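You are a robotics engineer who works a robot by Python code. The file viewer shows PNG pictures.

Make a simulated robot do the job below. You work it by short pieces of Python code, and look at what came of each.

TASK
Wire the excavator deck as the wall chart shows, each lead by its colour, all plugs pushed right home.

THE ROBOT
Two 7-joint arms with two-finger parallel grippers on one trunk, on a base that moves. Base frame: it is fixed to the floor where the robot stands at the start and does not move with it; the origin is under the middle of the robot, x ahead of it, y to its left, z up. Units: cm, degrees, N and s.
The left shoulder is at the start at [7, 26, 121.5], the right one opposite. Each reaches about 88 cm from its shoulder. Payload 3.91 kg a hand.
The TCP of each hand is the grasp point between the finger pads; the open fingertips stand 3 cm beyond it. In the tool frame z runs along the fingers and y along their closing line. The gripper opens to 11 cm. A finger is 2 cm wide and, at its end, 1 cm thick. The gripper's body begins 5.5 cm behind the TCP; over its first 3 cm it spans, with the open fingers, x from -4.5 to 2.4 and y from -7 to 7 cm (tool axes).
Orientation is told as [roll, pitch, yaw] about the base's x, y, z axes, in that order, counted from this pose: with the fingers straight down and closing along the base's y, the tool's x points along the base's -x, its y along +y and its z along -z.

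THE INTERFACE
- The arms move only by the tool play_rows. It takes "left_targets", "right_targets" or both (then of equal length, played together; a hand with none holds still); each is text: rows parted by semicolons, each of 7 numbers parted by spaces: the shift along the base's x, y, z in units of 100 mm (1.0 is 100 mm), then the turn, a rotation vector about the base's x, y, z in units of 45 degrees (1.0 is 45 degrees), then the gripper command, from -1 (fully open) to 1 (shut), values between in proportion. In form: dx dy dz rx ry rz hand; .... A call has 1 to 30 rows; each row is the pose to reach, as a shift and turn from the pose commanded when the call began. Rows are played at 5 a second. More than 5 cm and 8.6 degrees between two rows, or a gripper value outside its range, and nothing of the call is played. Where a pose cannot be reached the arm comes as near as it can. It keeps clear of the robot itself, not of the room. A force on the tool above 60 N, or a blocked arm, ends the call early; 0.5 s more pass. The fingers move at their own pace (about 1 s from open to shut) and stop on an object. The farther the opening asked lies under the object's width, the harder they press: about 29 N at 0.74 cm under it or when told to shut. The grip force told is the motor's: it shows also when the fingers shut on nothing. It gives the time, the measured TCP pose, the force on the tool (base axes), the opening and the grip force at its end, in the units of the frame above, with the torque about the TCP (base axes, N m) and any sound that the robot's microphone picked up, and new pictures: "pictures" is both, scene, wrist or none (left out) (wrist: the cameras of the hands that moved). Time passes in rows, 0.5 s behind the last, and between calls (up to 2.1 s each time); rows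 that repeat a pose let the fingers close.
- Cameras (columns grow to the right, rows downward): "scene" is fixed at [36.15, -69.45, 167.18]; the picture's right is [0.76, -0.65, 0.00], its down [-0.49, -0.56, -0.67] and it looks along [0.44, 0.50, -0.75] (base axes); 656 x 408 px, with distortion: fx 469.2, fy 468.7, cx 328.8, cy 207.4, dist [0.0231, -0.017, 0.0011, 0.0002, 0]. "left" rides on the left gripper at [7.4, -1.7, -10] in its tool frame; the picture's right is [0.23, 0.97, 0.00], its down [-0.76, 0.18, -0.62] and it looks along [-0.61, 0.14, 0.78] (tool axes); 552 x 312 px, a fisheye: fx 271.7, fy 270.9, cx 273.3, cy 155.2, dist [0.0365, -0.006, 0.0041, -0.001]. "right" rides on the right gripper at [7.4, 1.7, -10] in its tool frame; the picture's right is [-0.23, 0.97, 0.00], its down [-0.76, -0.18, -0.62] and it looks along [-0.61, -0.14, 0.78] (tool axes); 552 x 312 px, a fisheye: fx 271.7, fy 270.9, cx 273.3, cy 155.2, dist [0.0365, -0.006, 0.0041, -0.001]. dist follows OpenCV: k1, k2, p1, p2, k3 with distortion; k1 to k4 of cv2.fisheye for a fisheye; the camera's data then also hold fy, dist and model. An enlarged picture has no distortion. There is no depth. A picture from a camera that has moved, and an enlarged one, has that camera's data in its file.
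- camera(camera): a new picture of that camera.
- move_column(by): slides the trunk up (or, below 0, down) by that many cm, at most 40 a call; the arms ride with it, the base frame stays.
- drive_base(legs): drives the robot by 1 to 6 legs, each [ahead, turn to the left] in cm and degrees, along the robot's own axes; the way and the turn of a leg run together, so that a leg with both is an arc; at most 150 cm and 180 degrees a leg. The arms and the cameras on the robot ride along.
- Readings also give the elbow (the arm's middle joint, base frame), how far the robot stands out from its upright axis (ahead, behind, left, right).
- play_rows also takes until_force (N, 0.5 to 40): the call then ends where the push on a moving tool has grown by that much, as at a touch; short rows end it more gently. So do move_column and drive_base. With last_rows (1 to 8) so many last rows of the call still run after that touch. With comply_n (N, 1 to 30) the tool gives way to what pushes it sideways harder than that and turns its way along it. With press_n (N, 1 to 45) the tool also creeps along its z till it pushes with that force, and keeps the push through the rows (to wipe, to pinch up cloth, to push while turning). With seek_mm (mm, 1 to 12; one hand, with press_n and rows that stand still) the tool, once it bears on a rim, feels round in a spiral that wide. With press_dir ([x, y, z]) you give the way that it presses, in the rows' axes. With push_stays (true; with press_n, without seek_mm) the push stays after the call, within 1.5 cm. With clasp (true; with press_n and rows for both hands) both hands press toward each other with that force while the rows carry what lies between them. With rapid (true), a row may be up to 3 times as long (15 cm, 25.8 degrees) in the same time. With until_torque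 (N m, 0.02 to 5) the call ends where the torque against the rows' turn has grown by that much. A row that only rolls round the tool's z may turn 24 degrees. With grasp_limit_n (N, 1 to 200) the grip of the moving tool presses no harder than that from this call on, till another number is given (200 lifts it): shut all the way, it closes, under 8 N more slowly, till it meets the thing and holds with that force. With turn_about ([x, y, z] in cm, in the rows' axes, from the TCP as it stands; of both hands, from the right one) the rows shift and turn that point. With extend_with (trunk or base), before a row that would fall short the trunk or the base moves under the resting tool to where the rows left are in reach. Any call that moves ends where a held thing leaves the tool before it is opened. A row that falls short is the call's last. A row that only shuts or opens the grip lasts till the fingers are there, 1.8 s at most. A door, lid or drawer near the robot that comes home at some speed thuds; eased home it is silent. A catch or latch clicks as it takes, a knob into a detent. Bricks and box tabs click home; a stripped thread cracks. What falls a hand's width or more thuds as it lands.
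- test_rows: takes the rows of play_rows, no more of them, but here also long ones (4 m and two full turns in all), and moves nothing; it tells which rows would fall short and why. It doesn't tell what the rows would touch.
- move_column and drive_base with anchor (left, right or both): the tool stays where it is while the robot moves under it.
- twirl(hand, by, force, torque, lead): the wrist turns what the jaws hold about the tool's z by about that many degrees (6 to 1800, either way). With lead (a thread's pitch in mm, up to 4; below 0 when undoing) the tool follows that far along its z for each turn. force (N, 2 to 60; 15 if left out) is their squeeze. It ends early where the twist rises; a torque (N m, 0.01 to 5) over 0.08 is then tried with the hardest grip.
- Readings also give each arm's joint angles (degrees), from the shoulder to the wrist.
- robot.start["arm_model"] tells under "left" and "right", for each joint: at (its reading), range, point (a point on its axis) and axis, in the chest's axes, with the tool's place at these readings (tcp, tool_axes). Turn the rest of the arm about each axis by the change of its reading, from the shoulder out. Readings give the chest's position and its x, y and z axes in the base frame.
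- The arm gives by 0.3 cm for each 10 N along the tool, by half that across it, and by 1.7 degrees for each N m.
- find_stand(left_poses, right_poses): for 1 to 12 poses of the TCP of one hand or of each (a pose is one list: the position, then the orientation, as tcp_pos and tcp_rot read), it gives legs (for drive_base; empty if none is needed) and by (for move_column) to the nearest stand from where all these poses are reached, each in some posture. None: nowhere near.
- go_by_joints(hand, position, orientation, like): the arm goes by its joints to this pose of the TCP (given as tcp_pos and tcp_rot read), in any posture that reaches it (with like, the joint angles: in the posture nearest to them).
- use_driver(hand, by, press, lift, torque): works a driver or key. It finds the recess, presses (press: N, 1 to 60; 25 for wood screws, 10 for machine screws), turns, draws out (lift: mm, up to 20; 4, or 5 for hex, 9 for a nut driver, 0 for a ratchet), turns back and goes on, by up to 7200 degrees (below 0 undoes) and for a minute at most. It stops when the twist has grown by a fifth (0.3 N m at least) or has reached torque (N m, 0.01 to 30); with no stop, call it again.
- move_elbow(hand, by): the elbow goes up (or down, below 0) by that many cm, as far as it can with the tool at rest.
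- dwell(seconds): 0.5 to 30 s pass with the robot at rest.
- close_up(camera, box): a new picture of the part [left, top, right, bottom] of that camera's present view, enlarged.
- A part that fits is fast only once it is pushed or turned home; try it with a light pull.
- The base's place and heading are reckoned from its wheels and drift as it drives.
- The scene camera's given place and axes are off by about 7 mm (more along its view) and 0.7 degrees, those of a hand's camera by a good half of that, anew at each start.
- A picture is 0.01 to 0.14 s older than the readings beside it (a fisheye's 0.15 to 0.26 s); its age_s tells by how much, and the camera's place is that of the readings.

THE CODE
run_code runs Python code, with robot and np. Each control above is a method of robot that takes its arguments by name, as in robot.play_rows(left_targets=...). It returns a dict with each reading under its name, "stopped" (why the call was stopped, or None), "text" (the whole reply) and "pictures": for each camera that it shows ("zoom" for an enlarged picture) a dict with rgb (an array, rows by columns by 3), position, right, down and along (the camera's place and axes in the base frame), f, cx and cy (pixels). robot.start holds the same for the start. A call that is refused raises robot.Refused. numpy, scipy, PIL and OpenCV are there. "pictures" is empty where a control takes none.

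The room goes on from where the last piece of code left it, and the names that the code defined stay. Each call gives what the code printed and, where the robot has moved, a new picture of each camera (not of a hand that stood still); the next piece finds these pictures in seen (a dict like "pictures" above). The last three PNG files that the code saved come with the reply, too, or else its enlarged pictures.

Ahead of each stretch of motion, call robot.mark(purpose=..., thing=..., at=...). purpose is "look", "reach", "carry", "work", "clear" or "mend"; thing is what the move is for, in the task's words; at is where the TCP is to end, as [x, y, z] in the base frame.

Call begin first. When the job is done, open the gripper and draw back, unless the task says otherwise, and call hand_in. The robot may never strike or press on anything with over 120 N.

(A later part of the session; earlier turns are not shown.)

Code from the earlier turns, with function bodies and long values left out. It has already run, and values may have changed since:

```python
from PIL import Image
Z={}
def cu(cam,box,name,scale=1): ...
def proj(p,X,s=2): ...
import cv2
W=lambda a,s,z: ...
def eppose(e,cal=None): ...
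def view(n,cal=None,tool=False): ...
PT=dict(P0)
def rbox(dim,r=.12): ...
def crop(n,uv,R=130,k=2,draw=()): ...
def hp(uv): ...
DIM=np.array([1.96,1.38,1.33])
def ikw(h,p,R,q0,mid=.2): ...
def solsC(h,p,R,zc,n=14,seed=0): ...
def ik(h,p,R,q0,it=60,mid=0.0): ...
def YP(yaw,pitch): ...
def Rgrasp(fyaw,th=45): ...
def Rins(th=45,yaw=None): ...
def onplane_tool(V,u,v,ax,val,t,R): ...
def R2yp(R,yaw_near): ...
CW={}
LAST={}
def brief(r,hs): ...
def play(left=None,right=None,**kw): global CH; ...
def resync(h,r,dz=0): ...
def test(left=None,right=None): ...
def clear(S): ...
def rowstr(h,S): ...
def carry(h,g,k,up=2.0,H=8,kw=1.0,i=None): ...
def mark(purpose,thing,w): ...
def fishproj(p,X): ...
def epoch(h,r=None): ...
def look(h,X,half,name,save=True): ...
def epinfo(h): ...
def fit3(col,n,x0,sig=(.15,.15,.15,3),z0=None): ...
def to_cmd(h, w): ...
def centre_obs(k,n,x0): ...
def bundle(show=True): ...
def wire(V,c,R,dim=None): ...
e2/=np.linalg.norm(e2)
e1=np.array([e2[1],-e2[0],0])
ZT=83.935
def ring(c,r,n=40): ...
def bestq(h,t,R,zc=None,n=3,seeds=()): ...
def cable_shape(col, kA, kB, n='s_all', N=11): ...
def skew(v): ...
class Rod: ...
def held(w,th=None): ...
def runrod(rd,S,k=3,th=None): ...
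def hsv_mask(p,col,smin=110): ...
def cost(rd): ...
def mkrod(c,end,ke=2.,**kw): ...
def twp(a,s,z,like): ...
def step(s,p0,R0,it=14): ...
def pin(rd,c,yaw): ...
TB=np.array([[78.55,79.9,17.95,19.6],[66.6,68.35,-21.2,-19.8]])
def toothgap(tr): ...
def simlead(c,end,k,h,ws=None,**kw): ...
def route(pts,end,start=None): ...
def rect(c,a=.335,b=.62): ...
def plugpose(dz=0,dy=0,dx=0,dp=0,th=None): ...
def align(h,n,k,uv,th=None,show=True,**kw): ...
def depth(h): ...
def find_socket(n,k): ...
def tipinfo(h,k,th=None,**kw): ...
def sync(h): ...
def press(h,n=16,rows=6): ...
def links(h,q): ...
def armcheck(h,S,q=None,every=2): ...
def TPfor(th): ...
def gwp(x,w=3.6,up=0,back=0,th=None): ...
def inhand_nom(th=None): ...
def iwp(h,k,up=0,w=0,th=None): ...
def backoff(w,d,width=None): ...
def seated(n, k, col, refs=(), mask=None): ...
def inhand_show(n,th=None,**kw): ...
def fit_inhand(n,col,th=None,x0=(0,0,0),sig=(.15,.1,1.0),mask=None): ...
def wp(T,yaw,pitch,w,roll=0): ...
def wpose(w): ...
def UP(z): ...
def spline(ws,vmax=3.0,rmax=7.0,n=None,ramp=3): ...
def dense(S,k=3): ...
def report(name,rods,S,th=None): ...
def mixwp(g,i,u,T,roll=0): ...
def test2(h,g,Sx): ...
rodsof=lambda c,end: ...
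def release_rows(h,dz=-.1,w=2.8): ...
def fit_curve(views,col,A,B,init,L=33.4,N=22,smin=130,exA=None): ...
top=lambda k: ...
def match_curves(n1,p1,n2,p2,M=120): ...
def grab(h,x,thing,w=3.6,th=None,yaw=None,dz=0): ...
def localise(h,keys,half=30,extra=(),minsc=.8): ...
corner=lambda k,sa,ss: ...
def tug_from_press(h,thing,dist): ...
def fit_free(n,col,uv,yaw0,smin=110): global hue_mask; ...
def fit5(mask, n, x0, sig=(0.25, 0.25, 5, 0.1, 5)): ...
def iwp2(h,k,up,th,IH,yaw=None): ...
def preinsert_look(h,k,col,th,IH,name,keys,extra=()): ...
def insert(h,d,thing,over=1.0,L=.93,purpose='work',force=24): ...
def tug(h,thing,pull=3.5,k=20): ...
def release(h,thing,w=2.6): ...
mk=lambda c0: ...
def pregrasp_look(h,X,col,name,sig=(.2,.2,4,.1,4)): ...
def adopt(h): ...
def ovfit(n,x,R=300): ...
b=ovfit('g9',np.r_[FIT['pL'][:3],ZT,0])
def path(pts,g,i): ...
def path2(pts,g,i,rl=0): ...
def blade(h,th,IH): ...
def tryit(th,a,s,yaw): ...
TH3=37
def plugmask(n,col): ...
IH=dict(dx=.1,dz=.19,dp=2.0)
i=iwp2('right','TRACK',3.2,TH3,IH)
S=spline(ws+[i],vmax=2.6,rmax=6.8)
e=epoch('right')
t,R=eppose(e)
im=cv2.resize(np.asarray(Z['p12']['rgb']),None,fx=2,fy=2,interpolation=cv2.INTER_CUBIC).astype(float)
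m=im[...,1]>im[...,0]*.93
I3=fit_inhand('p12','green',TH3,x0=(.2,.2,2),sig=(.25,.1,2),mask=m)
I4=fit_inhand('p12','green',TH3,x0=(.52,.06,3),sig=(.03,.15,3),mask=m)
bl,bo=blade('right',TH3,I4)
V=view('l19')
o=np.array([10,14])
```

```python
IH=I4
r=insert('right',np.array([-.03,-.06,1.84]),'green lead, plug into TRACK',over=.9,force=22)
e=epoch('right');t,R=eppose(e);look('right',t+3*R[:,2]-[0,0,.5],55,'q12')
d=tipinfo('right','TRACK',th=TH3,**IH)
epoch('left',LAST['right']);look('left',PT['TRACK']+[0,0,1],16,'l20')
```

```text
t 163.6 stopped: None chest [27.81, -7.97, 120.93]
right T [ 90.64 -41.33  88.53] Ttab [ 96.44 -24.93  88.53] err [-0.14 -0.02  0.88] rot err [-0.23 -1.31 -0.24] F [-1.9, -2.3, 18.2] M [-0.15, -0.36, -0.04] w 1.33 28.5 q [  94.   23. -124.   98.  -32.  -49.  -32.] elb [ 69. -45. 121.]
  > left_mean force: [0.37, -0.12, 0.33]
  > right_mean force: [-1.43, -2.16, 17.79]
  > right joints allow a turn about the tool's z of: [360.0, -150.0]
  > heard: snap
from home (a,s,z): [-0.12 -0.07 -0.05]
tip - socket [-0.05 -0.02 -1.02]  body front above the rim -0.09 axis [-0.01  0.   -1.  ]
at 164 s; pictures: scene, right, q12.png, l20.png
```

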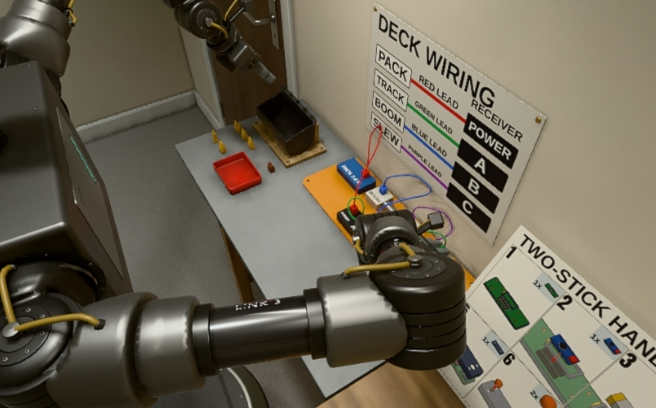

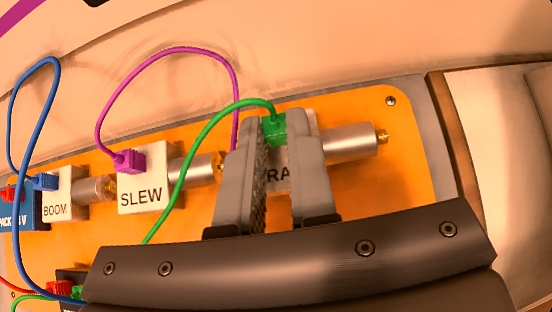

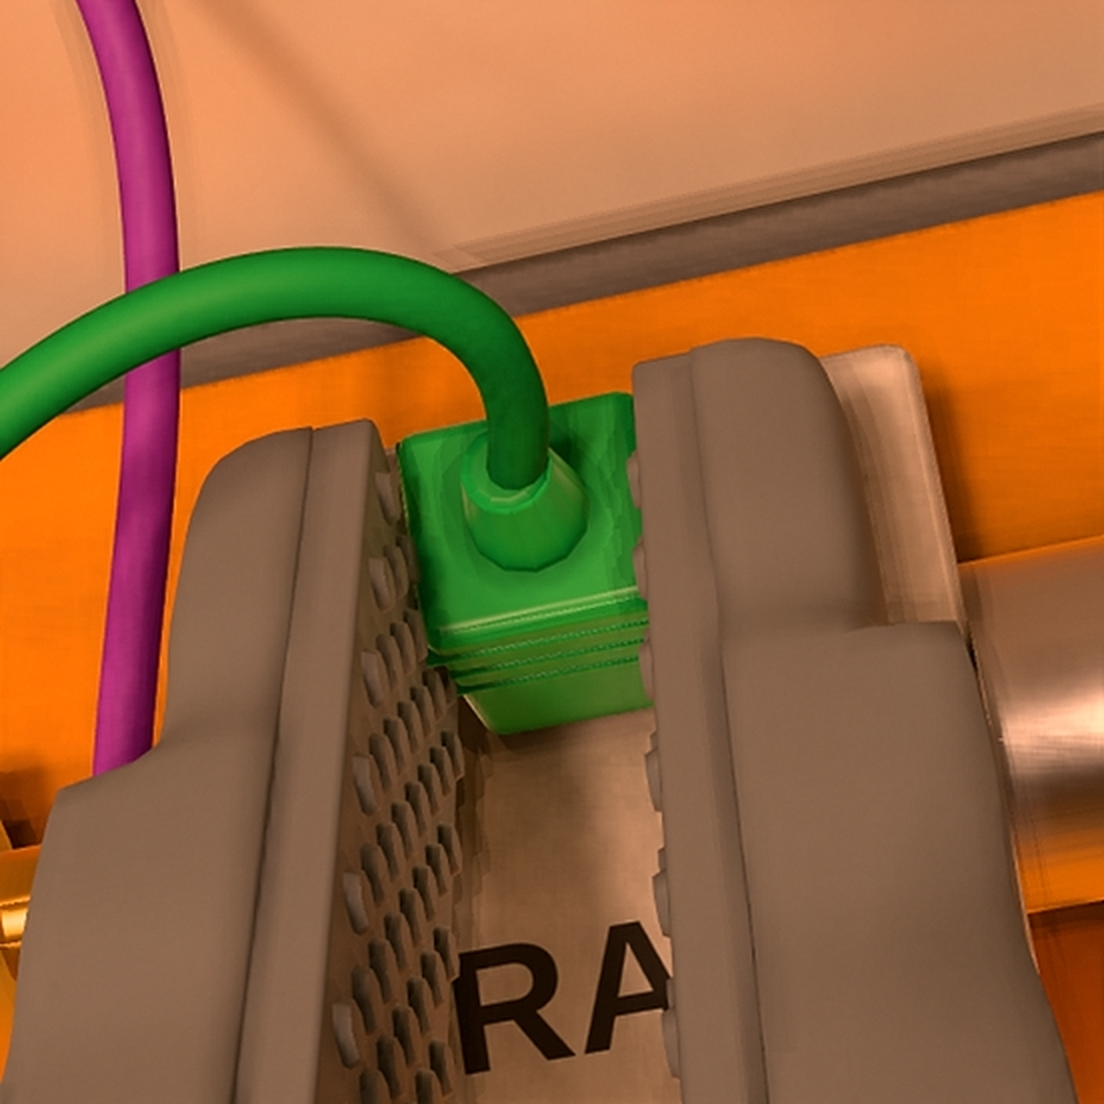

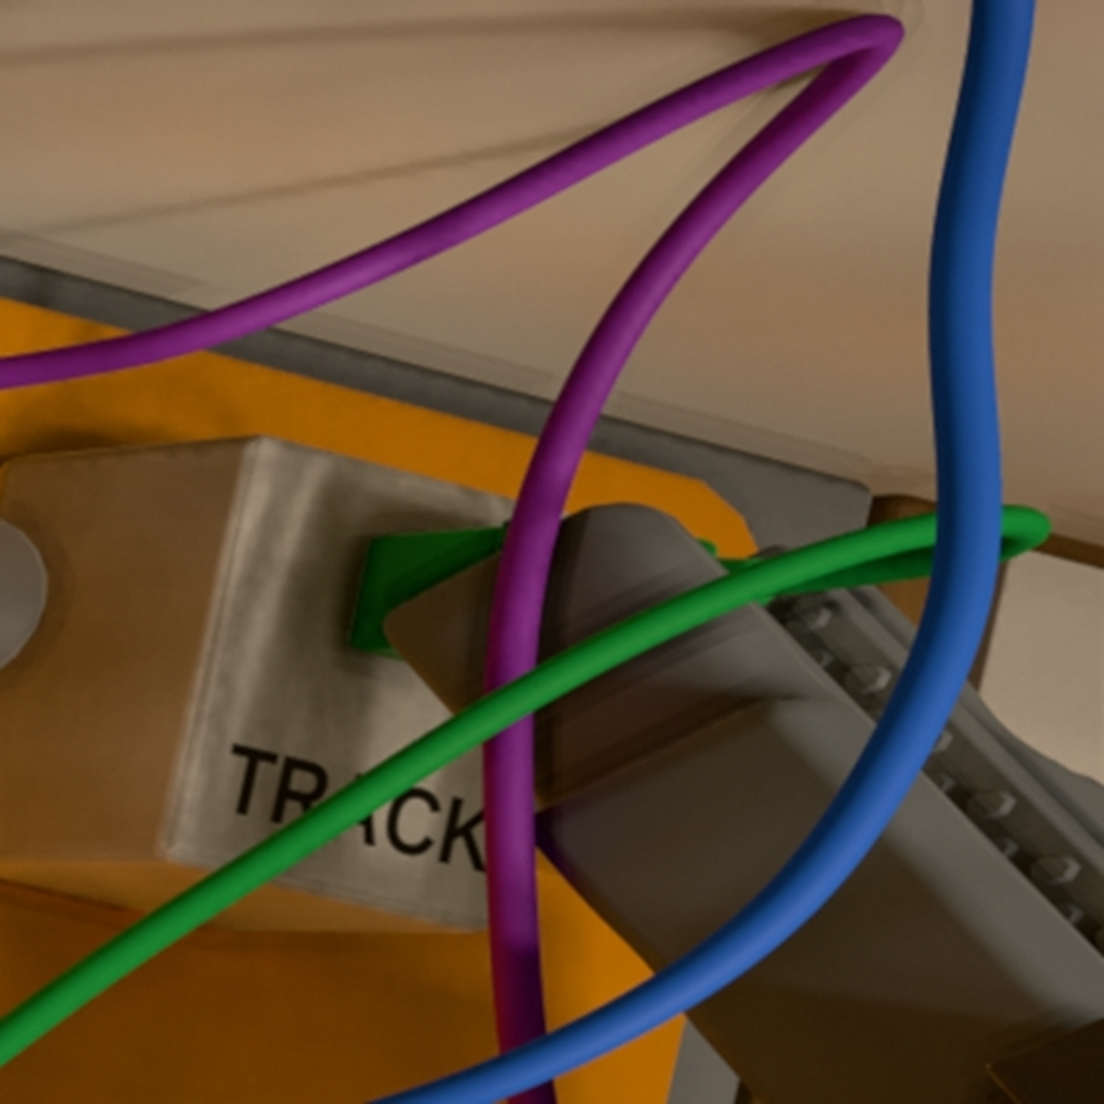

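```python
r=tug('right','green plug in TRACK',pull=3.5,k=22)
```

```text
t 164.9 stopped: None chest [28.04, -8.12, 120.89]
right T [ 90.78 -41.31  88.54] Ttab [ 96.59 -24.9   88.54] err [ 0.01 -0.01 -0.09] rot err [-0.06 -0.02 -0.12] F [2.6, -1.2, 0.2] M [-0.03, -0.11, -0.02] w 1.33 28.9 q [  94.   23. -124.   98.  -34.  -48.  -32.] elb [ 68. -45. 122.]
  > left_mean force: [0.35, -0.4, -0.16]
  > right_mean force: [2.12, -0.84, 1.03]
  > right joints allow a turn about the tool's z of: [360.0, -150.0]
from home (a,s,z): [ 0.03 -0.03 -0.04]
at 165 s; pictures: scene
```

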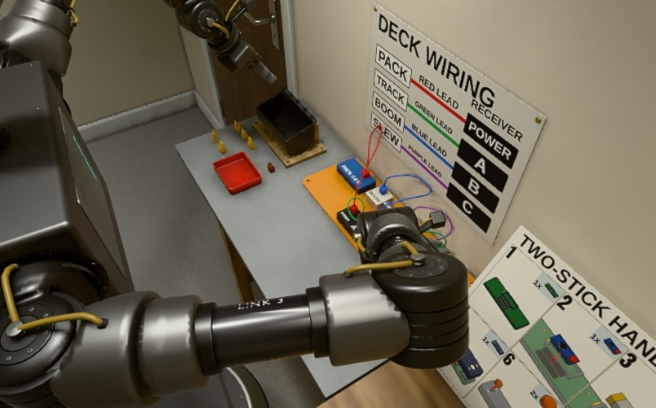

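```python
S=np.array([CW['right']+UP(.24*u) for u in(.6,1,1,1)]);r=play(right=S);depth('right')
epoch('left',LAST['right']);look('left',W(91,-16,91),70,'l21')
c0=CW['right'].copy();c0[5]=2.6
end=wp(W(68,-24,104),165,35,5)
S=spline([c0,backoff(c0,7,2.6)+UP(.5),backoff(c0,15,3.5)+UP(2),end]);print(len(S));test(right=S);armcheck('right',S)
```

```text
t 165.8 stopped: None chest [28.11, -8.16, 120.97]
right T [ 90.8  -41.32  88.57] Ttab [ 96.6  -24.9   88.57] err [ 0.03 -0.02 -0.3 ] rot err [-0.17  0.41 -0.15] F [2.8, -2.1, -4.5] M [-0.04, 0.0, -0.03] w 1.33 28.8 q [  94.   23. -124.   98.  -34.  -47.  -31.] elb [ 68. -45. 122.]
  > left_mean force: [0.13, 0.05, 0.31]
  > right_mean force: [2.25, -0.65, -4.09]
  > right joints allow a turn about the tool's z of: [360.0, -150.0]
from home (a,s,z): [ 0.04 -0.03 -0.01]
14
right hand would fall short: row 10, 11, 12, 13, 14 (row 10: joint 3, 4 at its end (1 is at the shoulder); short by 1.0 cm and 1.0 degrees; the last pose is in reach with the trunk moved by -20.0 cm; with extend_with the robot looks for a place from which the rows are in reach)
  T [ 96.  -24.9  89.4] [170.  51.   3.  -0.] hand a<96.7 s -31.9..-17.9 z>88.6 arm a<87.7 z>95.2 [  93.   25. -120.  100.  -36.  -49.  -32.] 0.0
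  T [ 93.3 -24.9  91.8] [170.  51.   3.  -0.] hand a<93.9 s -31.9..-17.9 z>91.0 arm a<84.9 z>97.7 [  93.   28. -113.  108.  -48.  -52.  -27.] 0.0
  T [ 88.6 -24.8  95.5] [169.  50.   3.  -0.] hand a<89.3 s -31.8..-17.7 z>94.7 arm a<80.5 z>101.6 [  97.   28. -109.  119.  -68.  -52.   -7.] 0.0
  T [ 83.6 -24.7  98.6] [169.  48.   4.  -0.] hand a<84.3 s -31.6..-17.5 z>97.8 arm a<75.9 z>105.2 [ 107.   22. -115.  131.  -78.  -46.   17.] 0.0
  T [ 78.1 -24.5 101. ] [168.  44.   4.  -0.] hand a<79.0 s -31.3..-17.1 z>100.3 arm a<74.1 z>108.4 [ 119.   15. -122.  142.  -78.  -38.   35.] 0.0
  T [ 72.4 -24.2 102.9] [166.  39.   5.  -0.] hand a<73.4 s -31.0..-16.6 z>102.3 arm a<68.9 z>111.7 [ 144.   -3. -147.  144.  -35.  -27.   31.] 2.2
  T [ 68.7 -24.  103.8] [165.  36.   5.  -0.] hand a<69.8 s -30.8..-16.3 z>103.2 arm a<67.8 z>113.8 [ 151.   -5. -147.  144.  -29.  -15.   32.] 3.9
  T [ 68. -24. 104.] [165.  35.   5.   0.] hand a<69.0 s -30.7..-16.2 z>103.4 arm a<67.5 z>114.2 [ 152.   -5. -147.  144.  -28.  -13.   32.] 4.2
at 166 s; pictures: scene, l21.png
```

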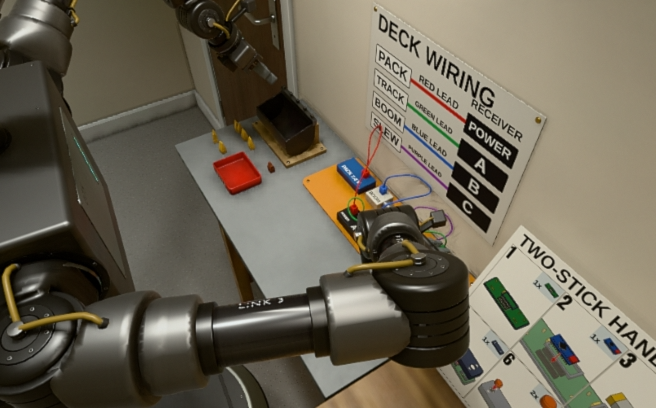

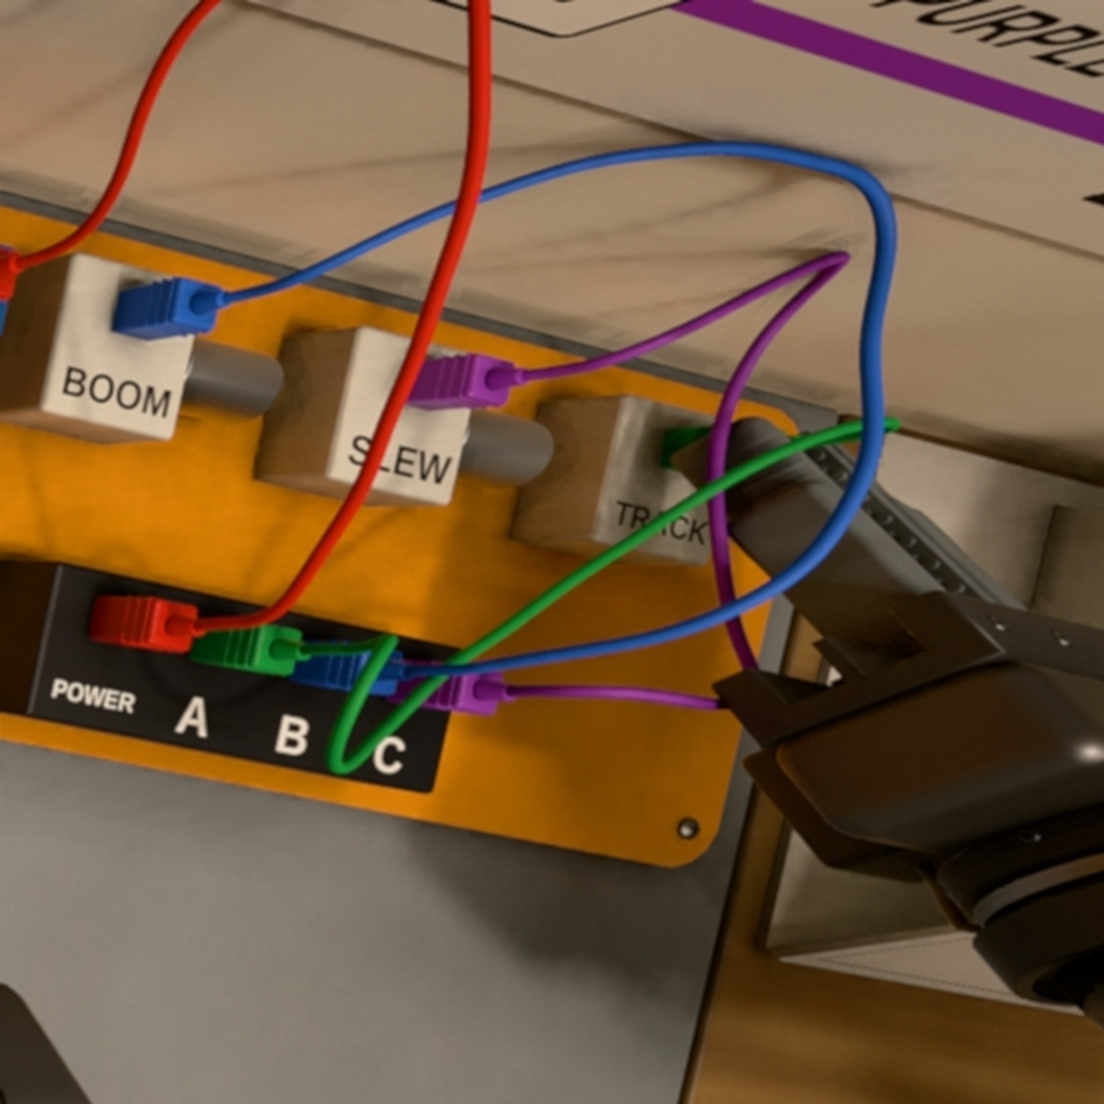

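```python
end=wp(W(78,-25,104),170,32,7)
S=spline([c0,backoff(c0,7,2.6)+UP(.5),backoff(c0,14,3.5)+UP(2),end])
tt=robot.test_rows(right_targets=rowstr('right',S))['text'];print(len(S),tt);assert 'every row' in tt
r=release('right','green plug in TRACK',w=2.4)
c0=CW['right'].copy()
S=spline([c0,backoff(c0,7,2.4)+UP(.5),backoff(c0,14,3.5)+UP(2),end],vmax=2.5)
mark('clear','wired deck',end);r=play(right=S)
epoch('left',LAST['right']);look('left',W(91,-12,91),80,'l22')
epoch('right');look('right',W(91,-14,89),110,'r22')
```

```text
11 every row is in reach
t 166.6 stopped: None chest [28.2, -8.15, 121.01]
right T [ 90.86 -41.38  88.58] Ttab [ 96.68 -24.95  88.58] err [ 0.02 -0.03 -0.07] rot err [-0.08  0.59 -0.07] F [-0.7, 0.0, 0.4] M [0.0, 0.02, 0.01] w 2.39 0.0 q [  94.   23. -124.   98.  -34.  -47.  -31.] elb [ 68. -45. 122.]
  > right joints allow a turn about the tool's z of: [360.0, -150.0]
t 170.0 stopped: None chest [28.13, -8.09, 121.15]
right T [ 72.49 -37.95 103.82] Ttab [ 77.99 -24.76 103.82] err [ 0.03  0.23 -0.18] rot err [0.22 0.27 0.21] F [0.5, -0.4, 0.2] M [-0.03, 0.03, 0.01] w 6.97 0.1 q [ 122.   26. -112.  135.  -71.  -16.   12.] elb [ 63. -46. 138.]
  > right joints allow a turn about the tool's z of: [160.0, -180.0]
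at 170 s; pictures: scene, right, l22.png, r22.png
```

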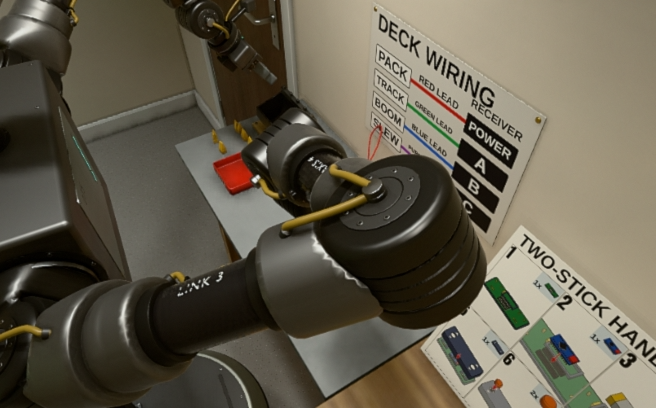

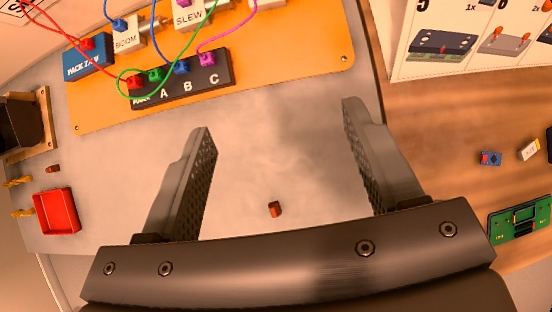

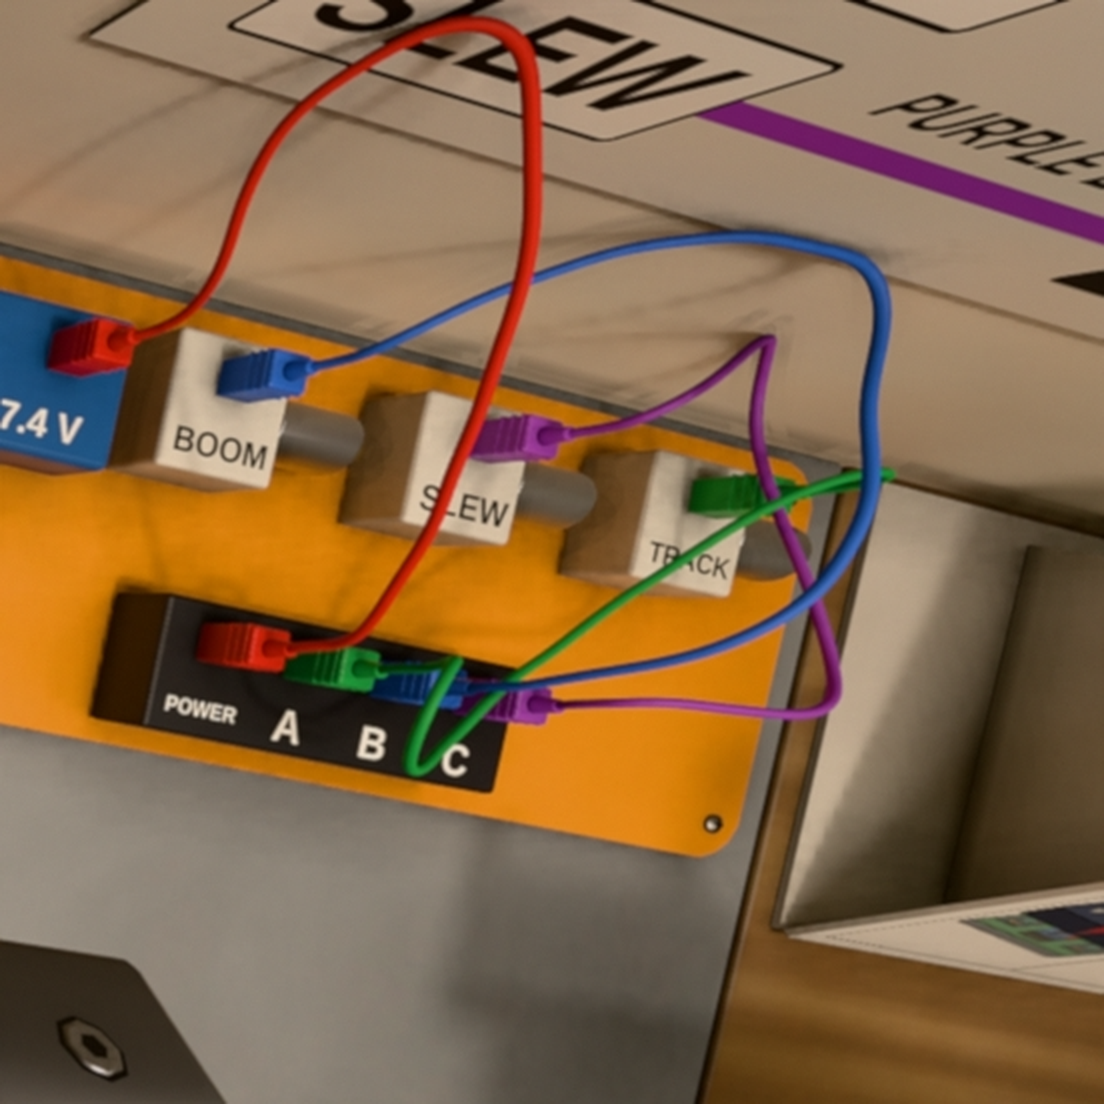

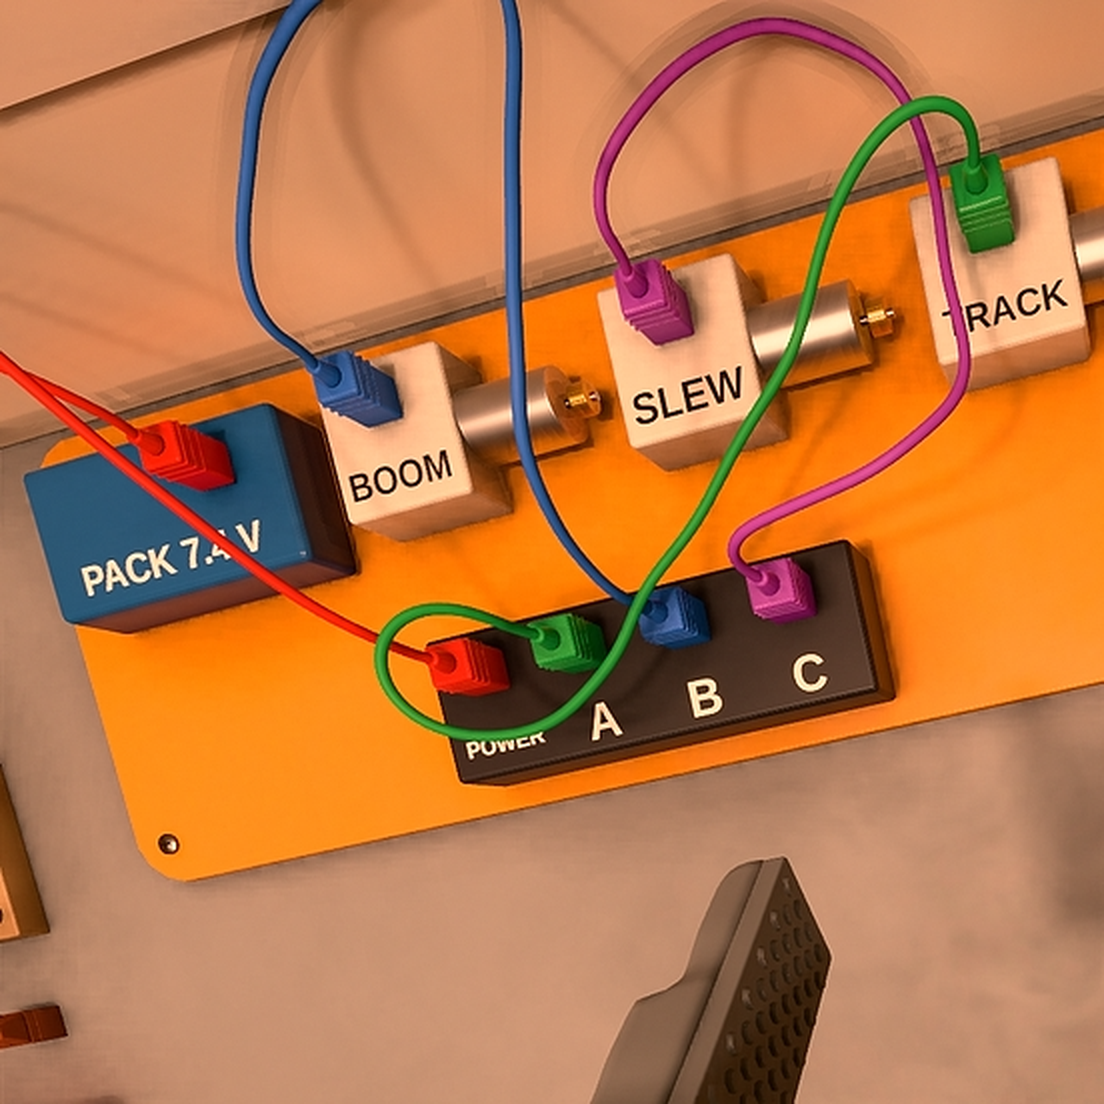

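```python
Rp=np.array([-np.array([0,0,1.]),e2,e1]).T;B=rbox(DIM)@Rp.T
for h,o in(('left',np.array([10,14])*.8),('right',np.zeros(2))):
    ims=[]
    for k in('PACK','BOOM','SLEW','TRACK','POWER','A','B','C'):
        n='f'+h[0]+k;look(h,PT[k]+[0,0,.8],14,n,False);V=view(n);uv=hp(proj(V,B+PT[k]+[0,0,DIM[0]/2]));R_=int(np.ptp(uv,axis=0).max()*.85)
        a=crop(n,uv.mean(0),R=R_,k=1,draw=[(uv,(255,255,0))]);ims.append(cv2.resize(a,(380,380),interpolation=cv2.INTER_AREA))
    Image.fromarray(np.vstack([np.hstack(ims[:4]),np.hstack(ims[4:])])).save(f'fin_{h}.png')
print(TB)
look('right',W(67.5,-20.5,85),18,'tooth',False);V=view('tooth');b=TB[1]
box=np.array([W(a,s,z) for a in b[:2] for s in b[2:4] for z in(ZT,ZT+2.5)])
Image.fromarray(crop('tooth',proj(V,box).mean(0),R=400,k=1,draw=[(hp(proj(V,box)),(255,255,0))])).save('tooth.png')
```

```text
Traceback (most recent call last):
  File "code141", line 5, in <module>
    n='f'+h[0]+k;look(h,PT[k]+[0,0,.8],14,n,False);V=view(n);uv=hp(proj(V,B+PT[k]+[0,0,DIM[0]/2]));R_=int(np.ptp(uv,axis=0).max()*.85)
                 ~~~~^^^^^^^^^^^^^^^^^^^^^^^^^^^^^
  File "code26", line 14, in look
    q=robot.close_up(camera=h,box=box)['pictures']['zoom'];Z[name]=q;PEP[name]=e
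      ~~~~~~~~~~~~~~^^^^^^^^^^^^^^^^^^
Refused: -8 is not a number from 0 to 312
at 170 s; pictures: fin_left.png
```

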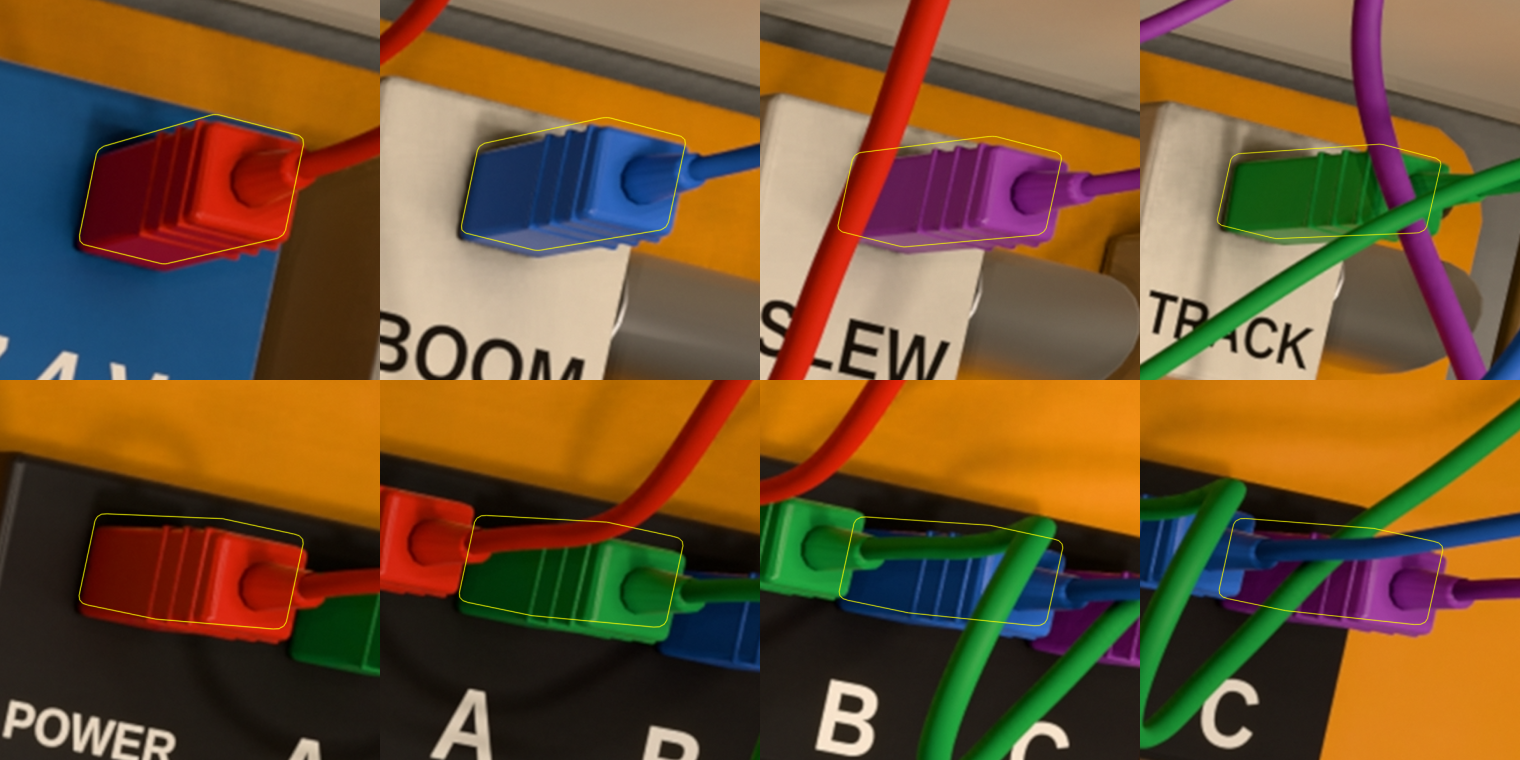

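```python
ims=[]
for j,b in enumerate(TB):
    n=f'tooth{j}';look('right',W(np.mean(b[:2]),np.mean(b[2:4]),85),18,n,False);V=view(n)
    box=np.array([W(a,s,z) for a in b[:2] for s in b[2:4] for z in(ZT,ZT+2.5)])
    ims.append(crop(n,proj(V,box).mean(0),R=380,k=1,draw=[(hp(proj(V,box)),(255,255,0))]))
Image.fromarray(np.hstack(ims)).save('tooth.png')
cu('scene',[350,0,570,250],'chart',2)
```

```text
chart 773.3 112.7 341.2 (412, 656, 3)
at 170 s; pictures: tooth.png, chart.png
```

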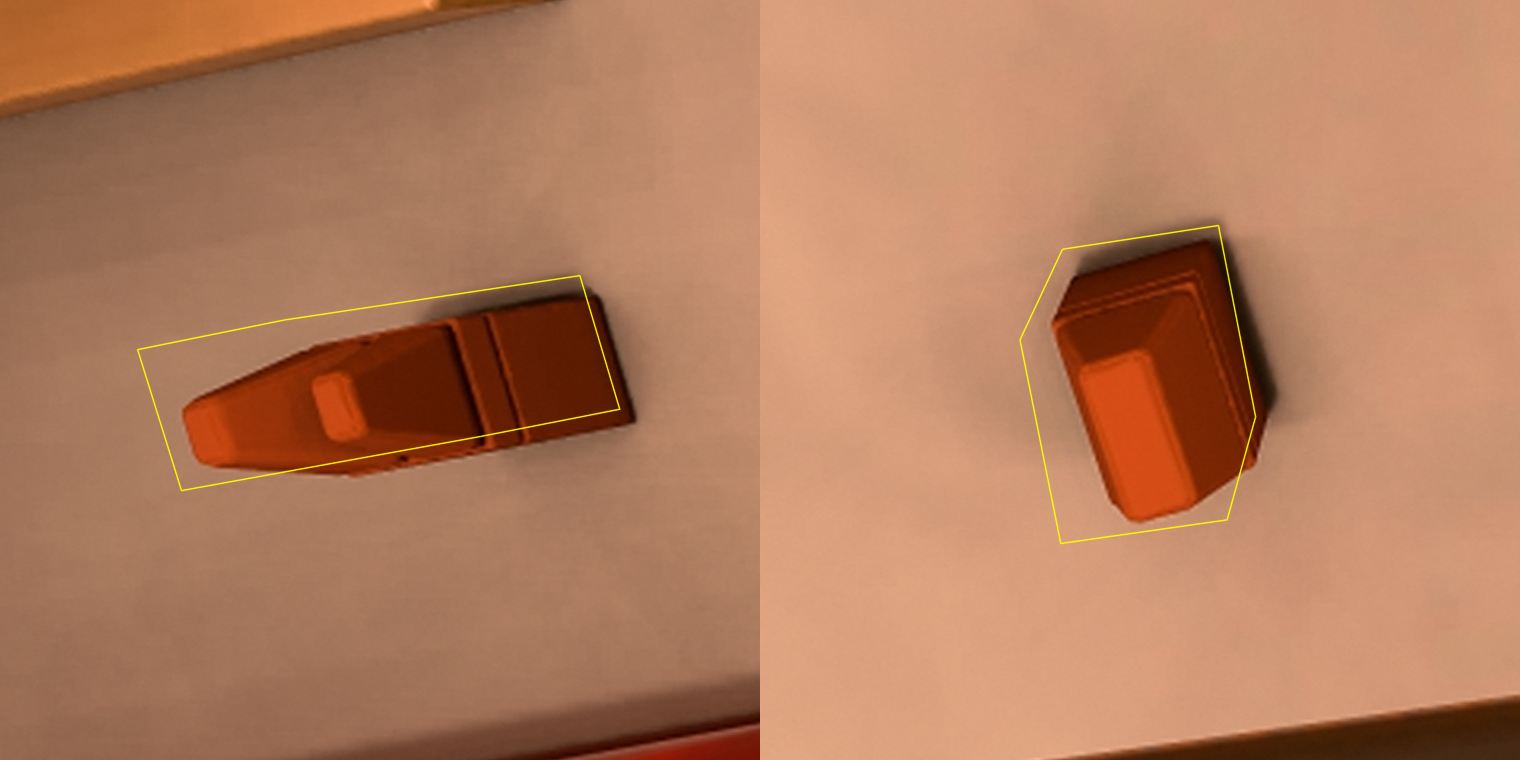

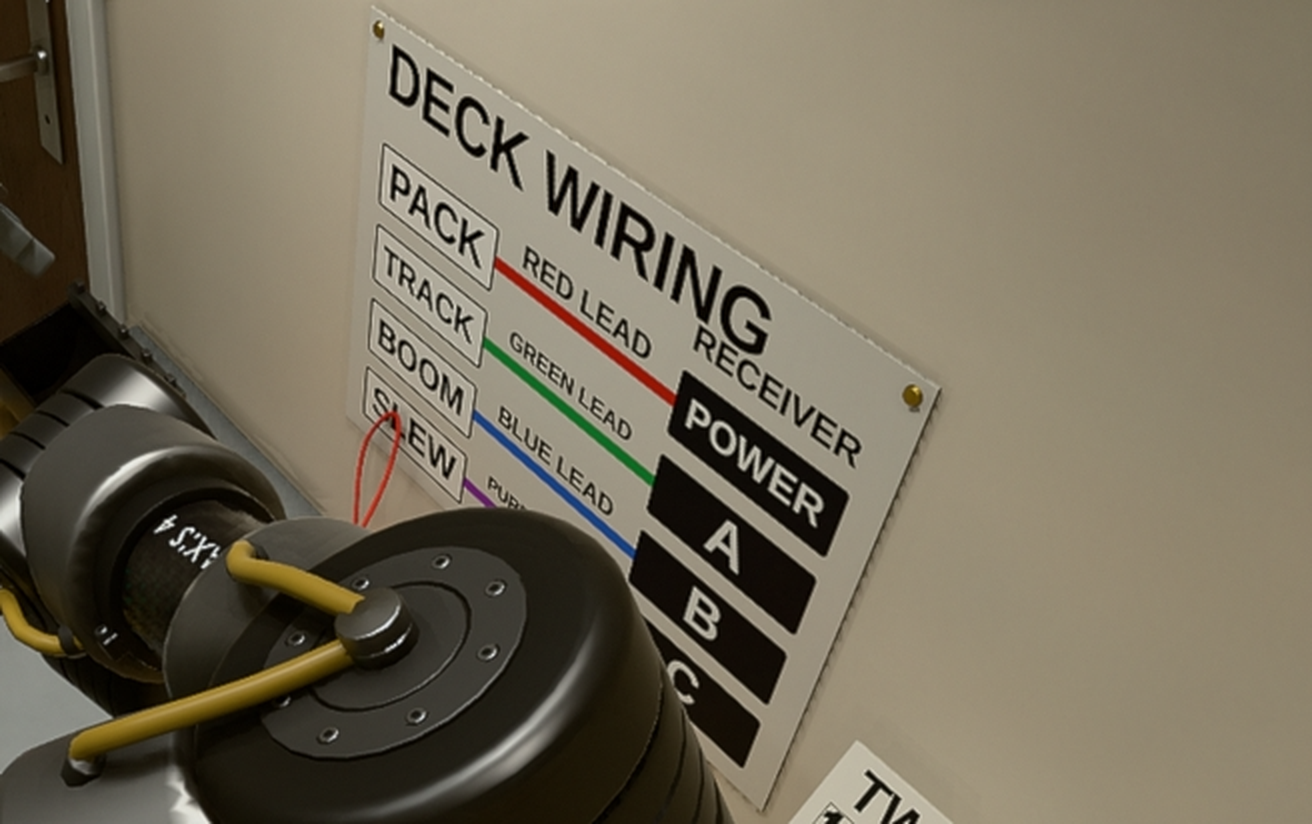

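Request:
hand_in()

```text
Handed in.
```

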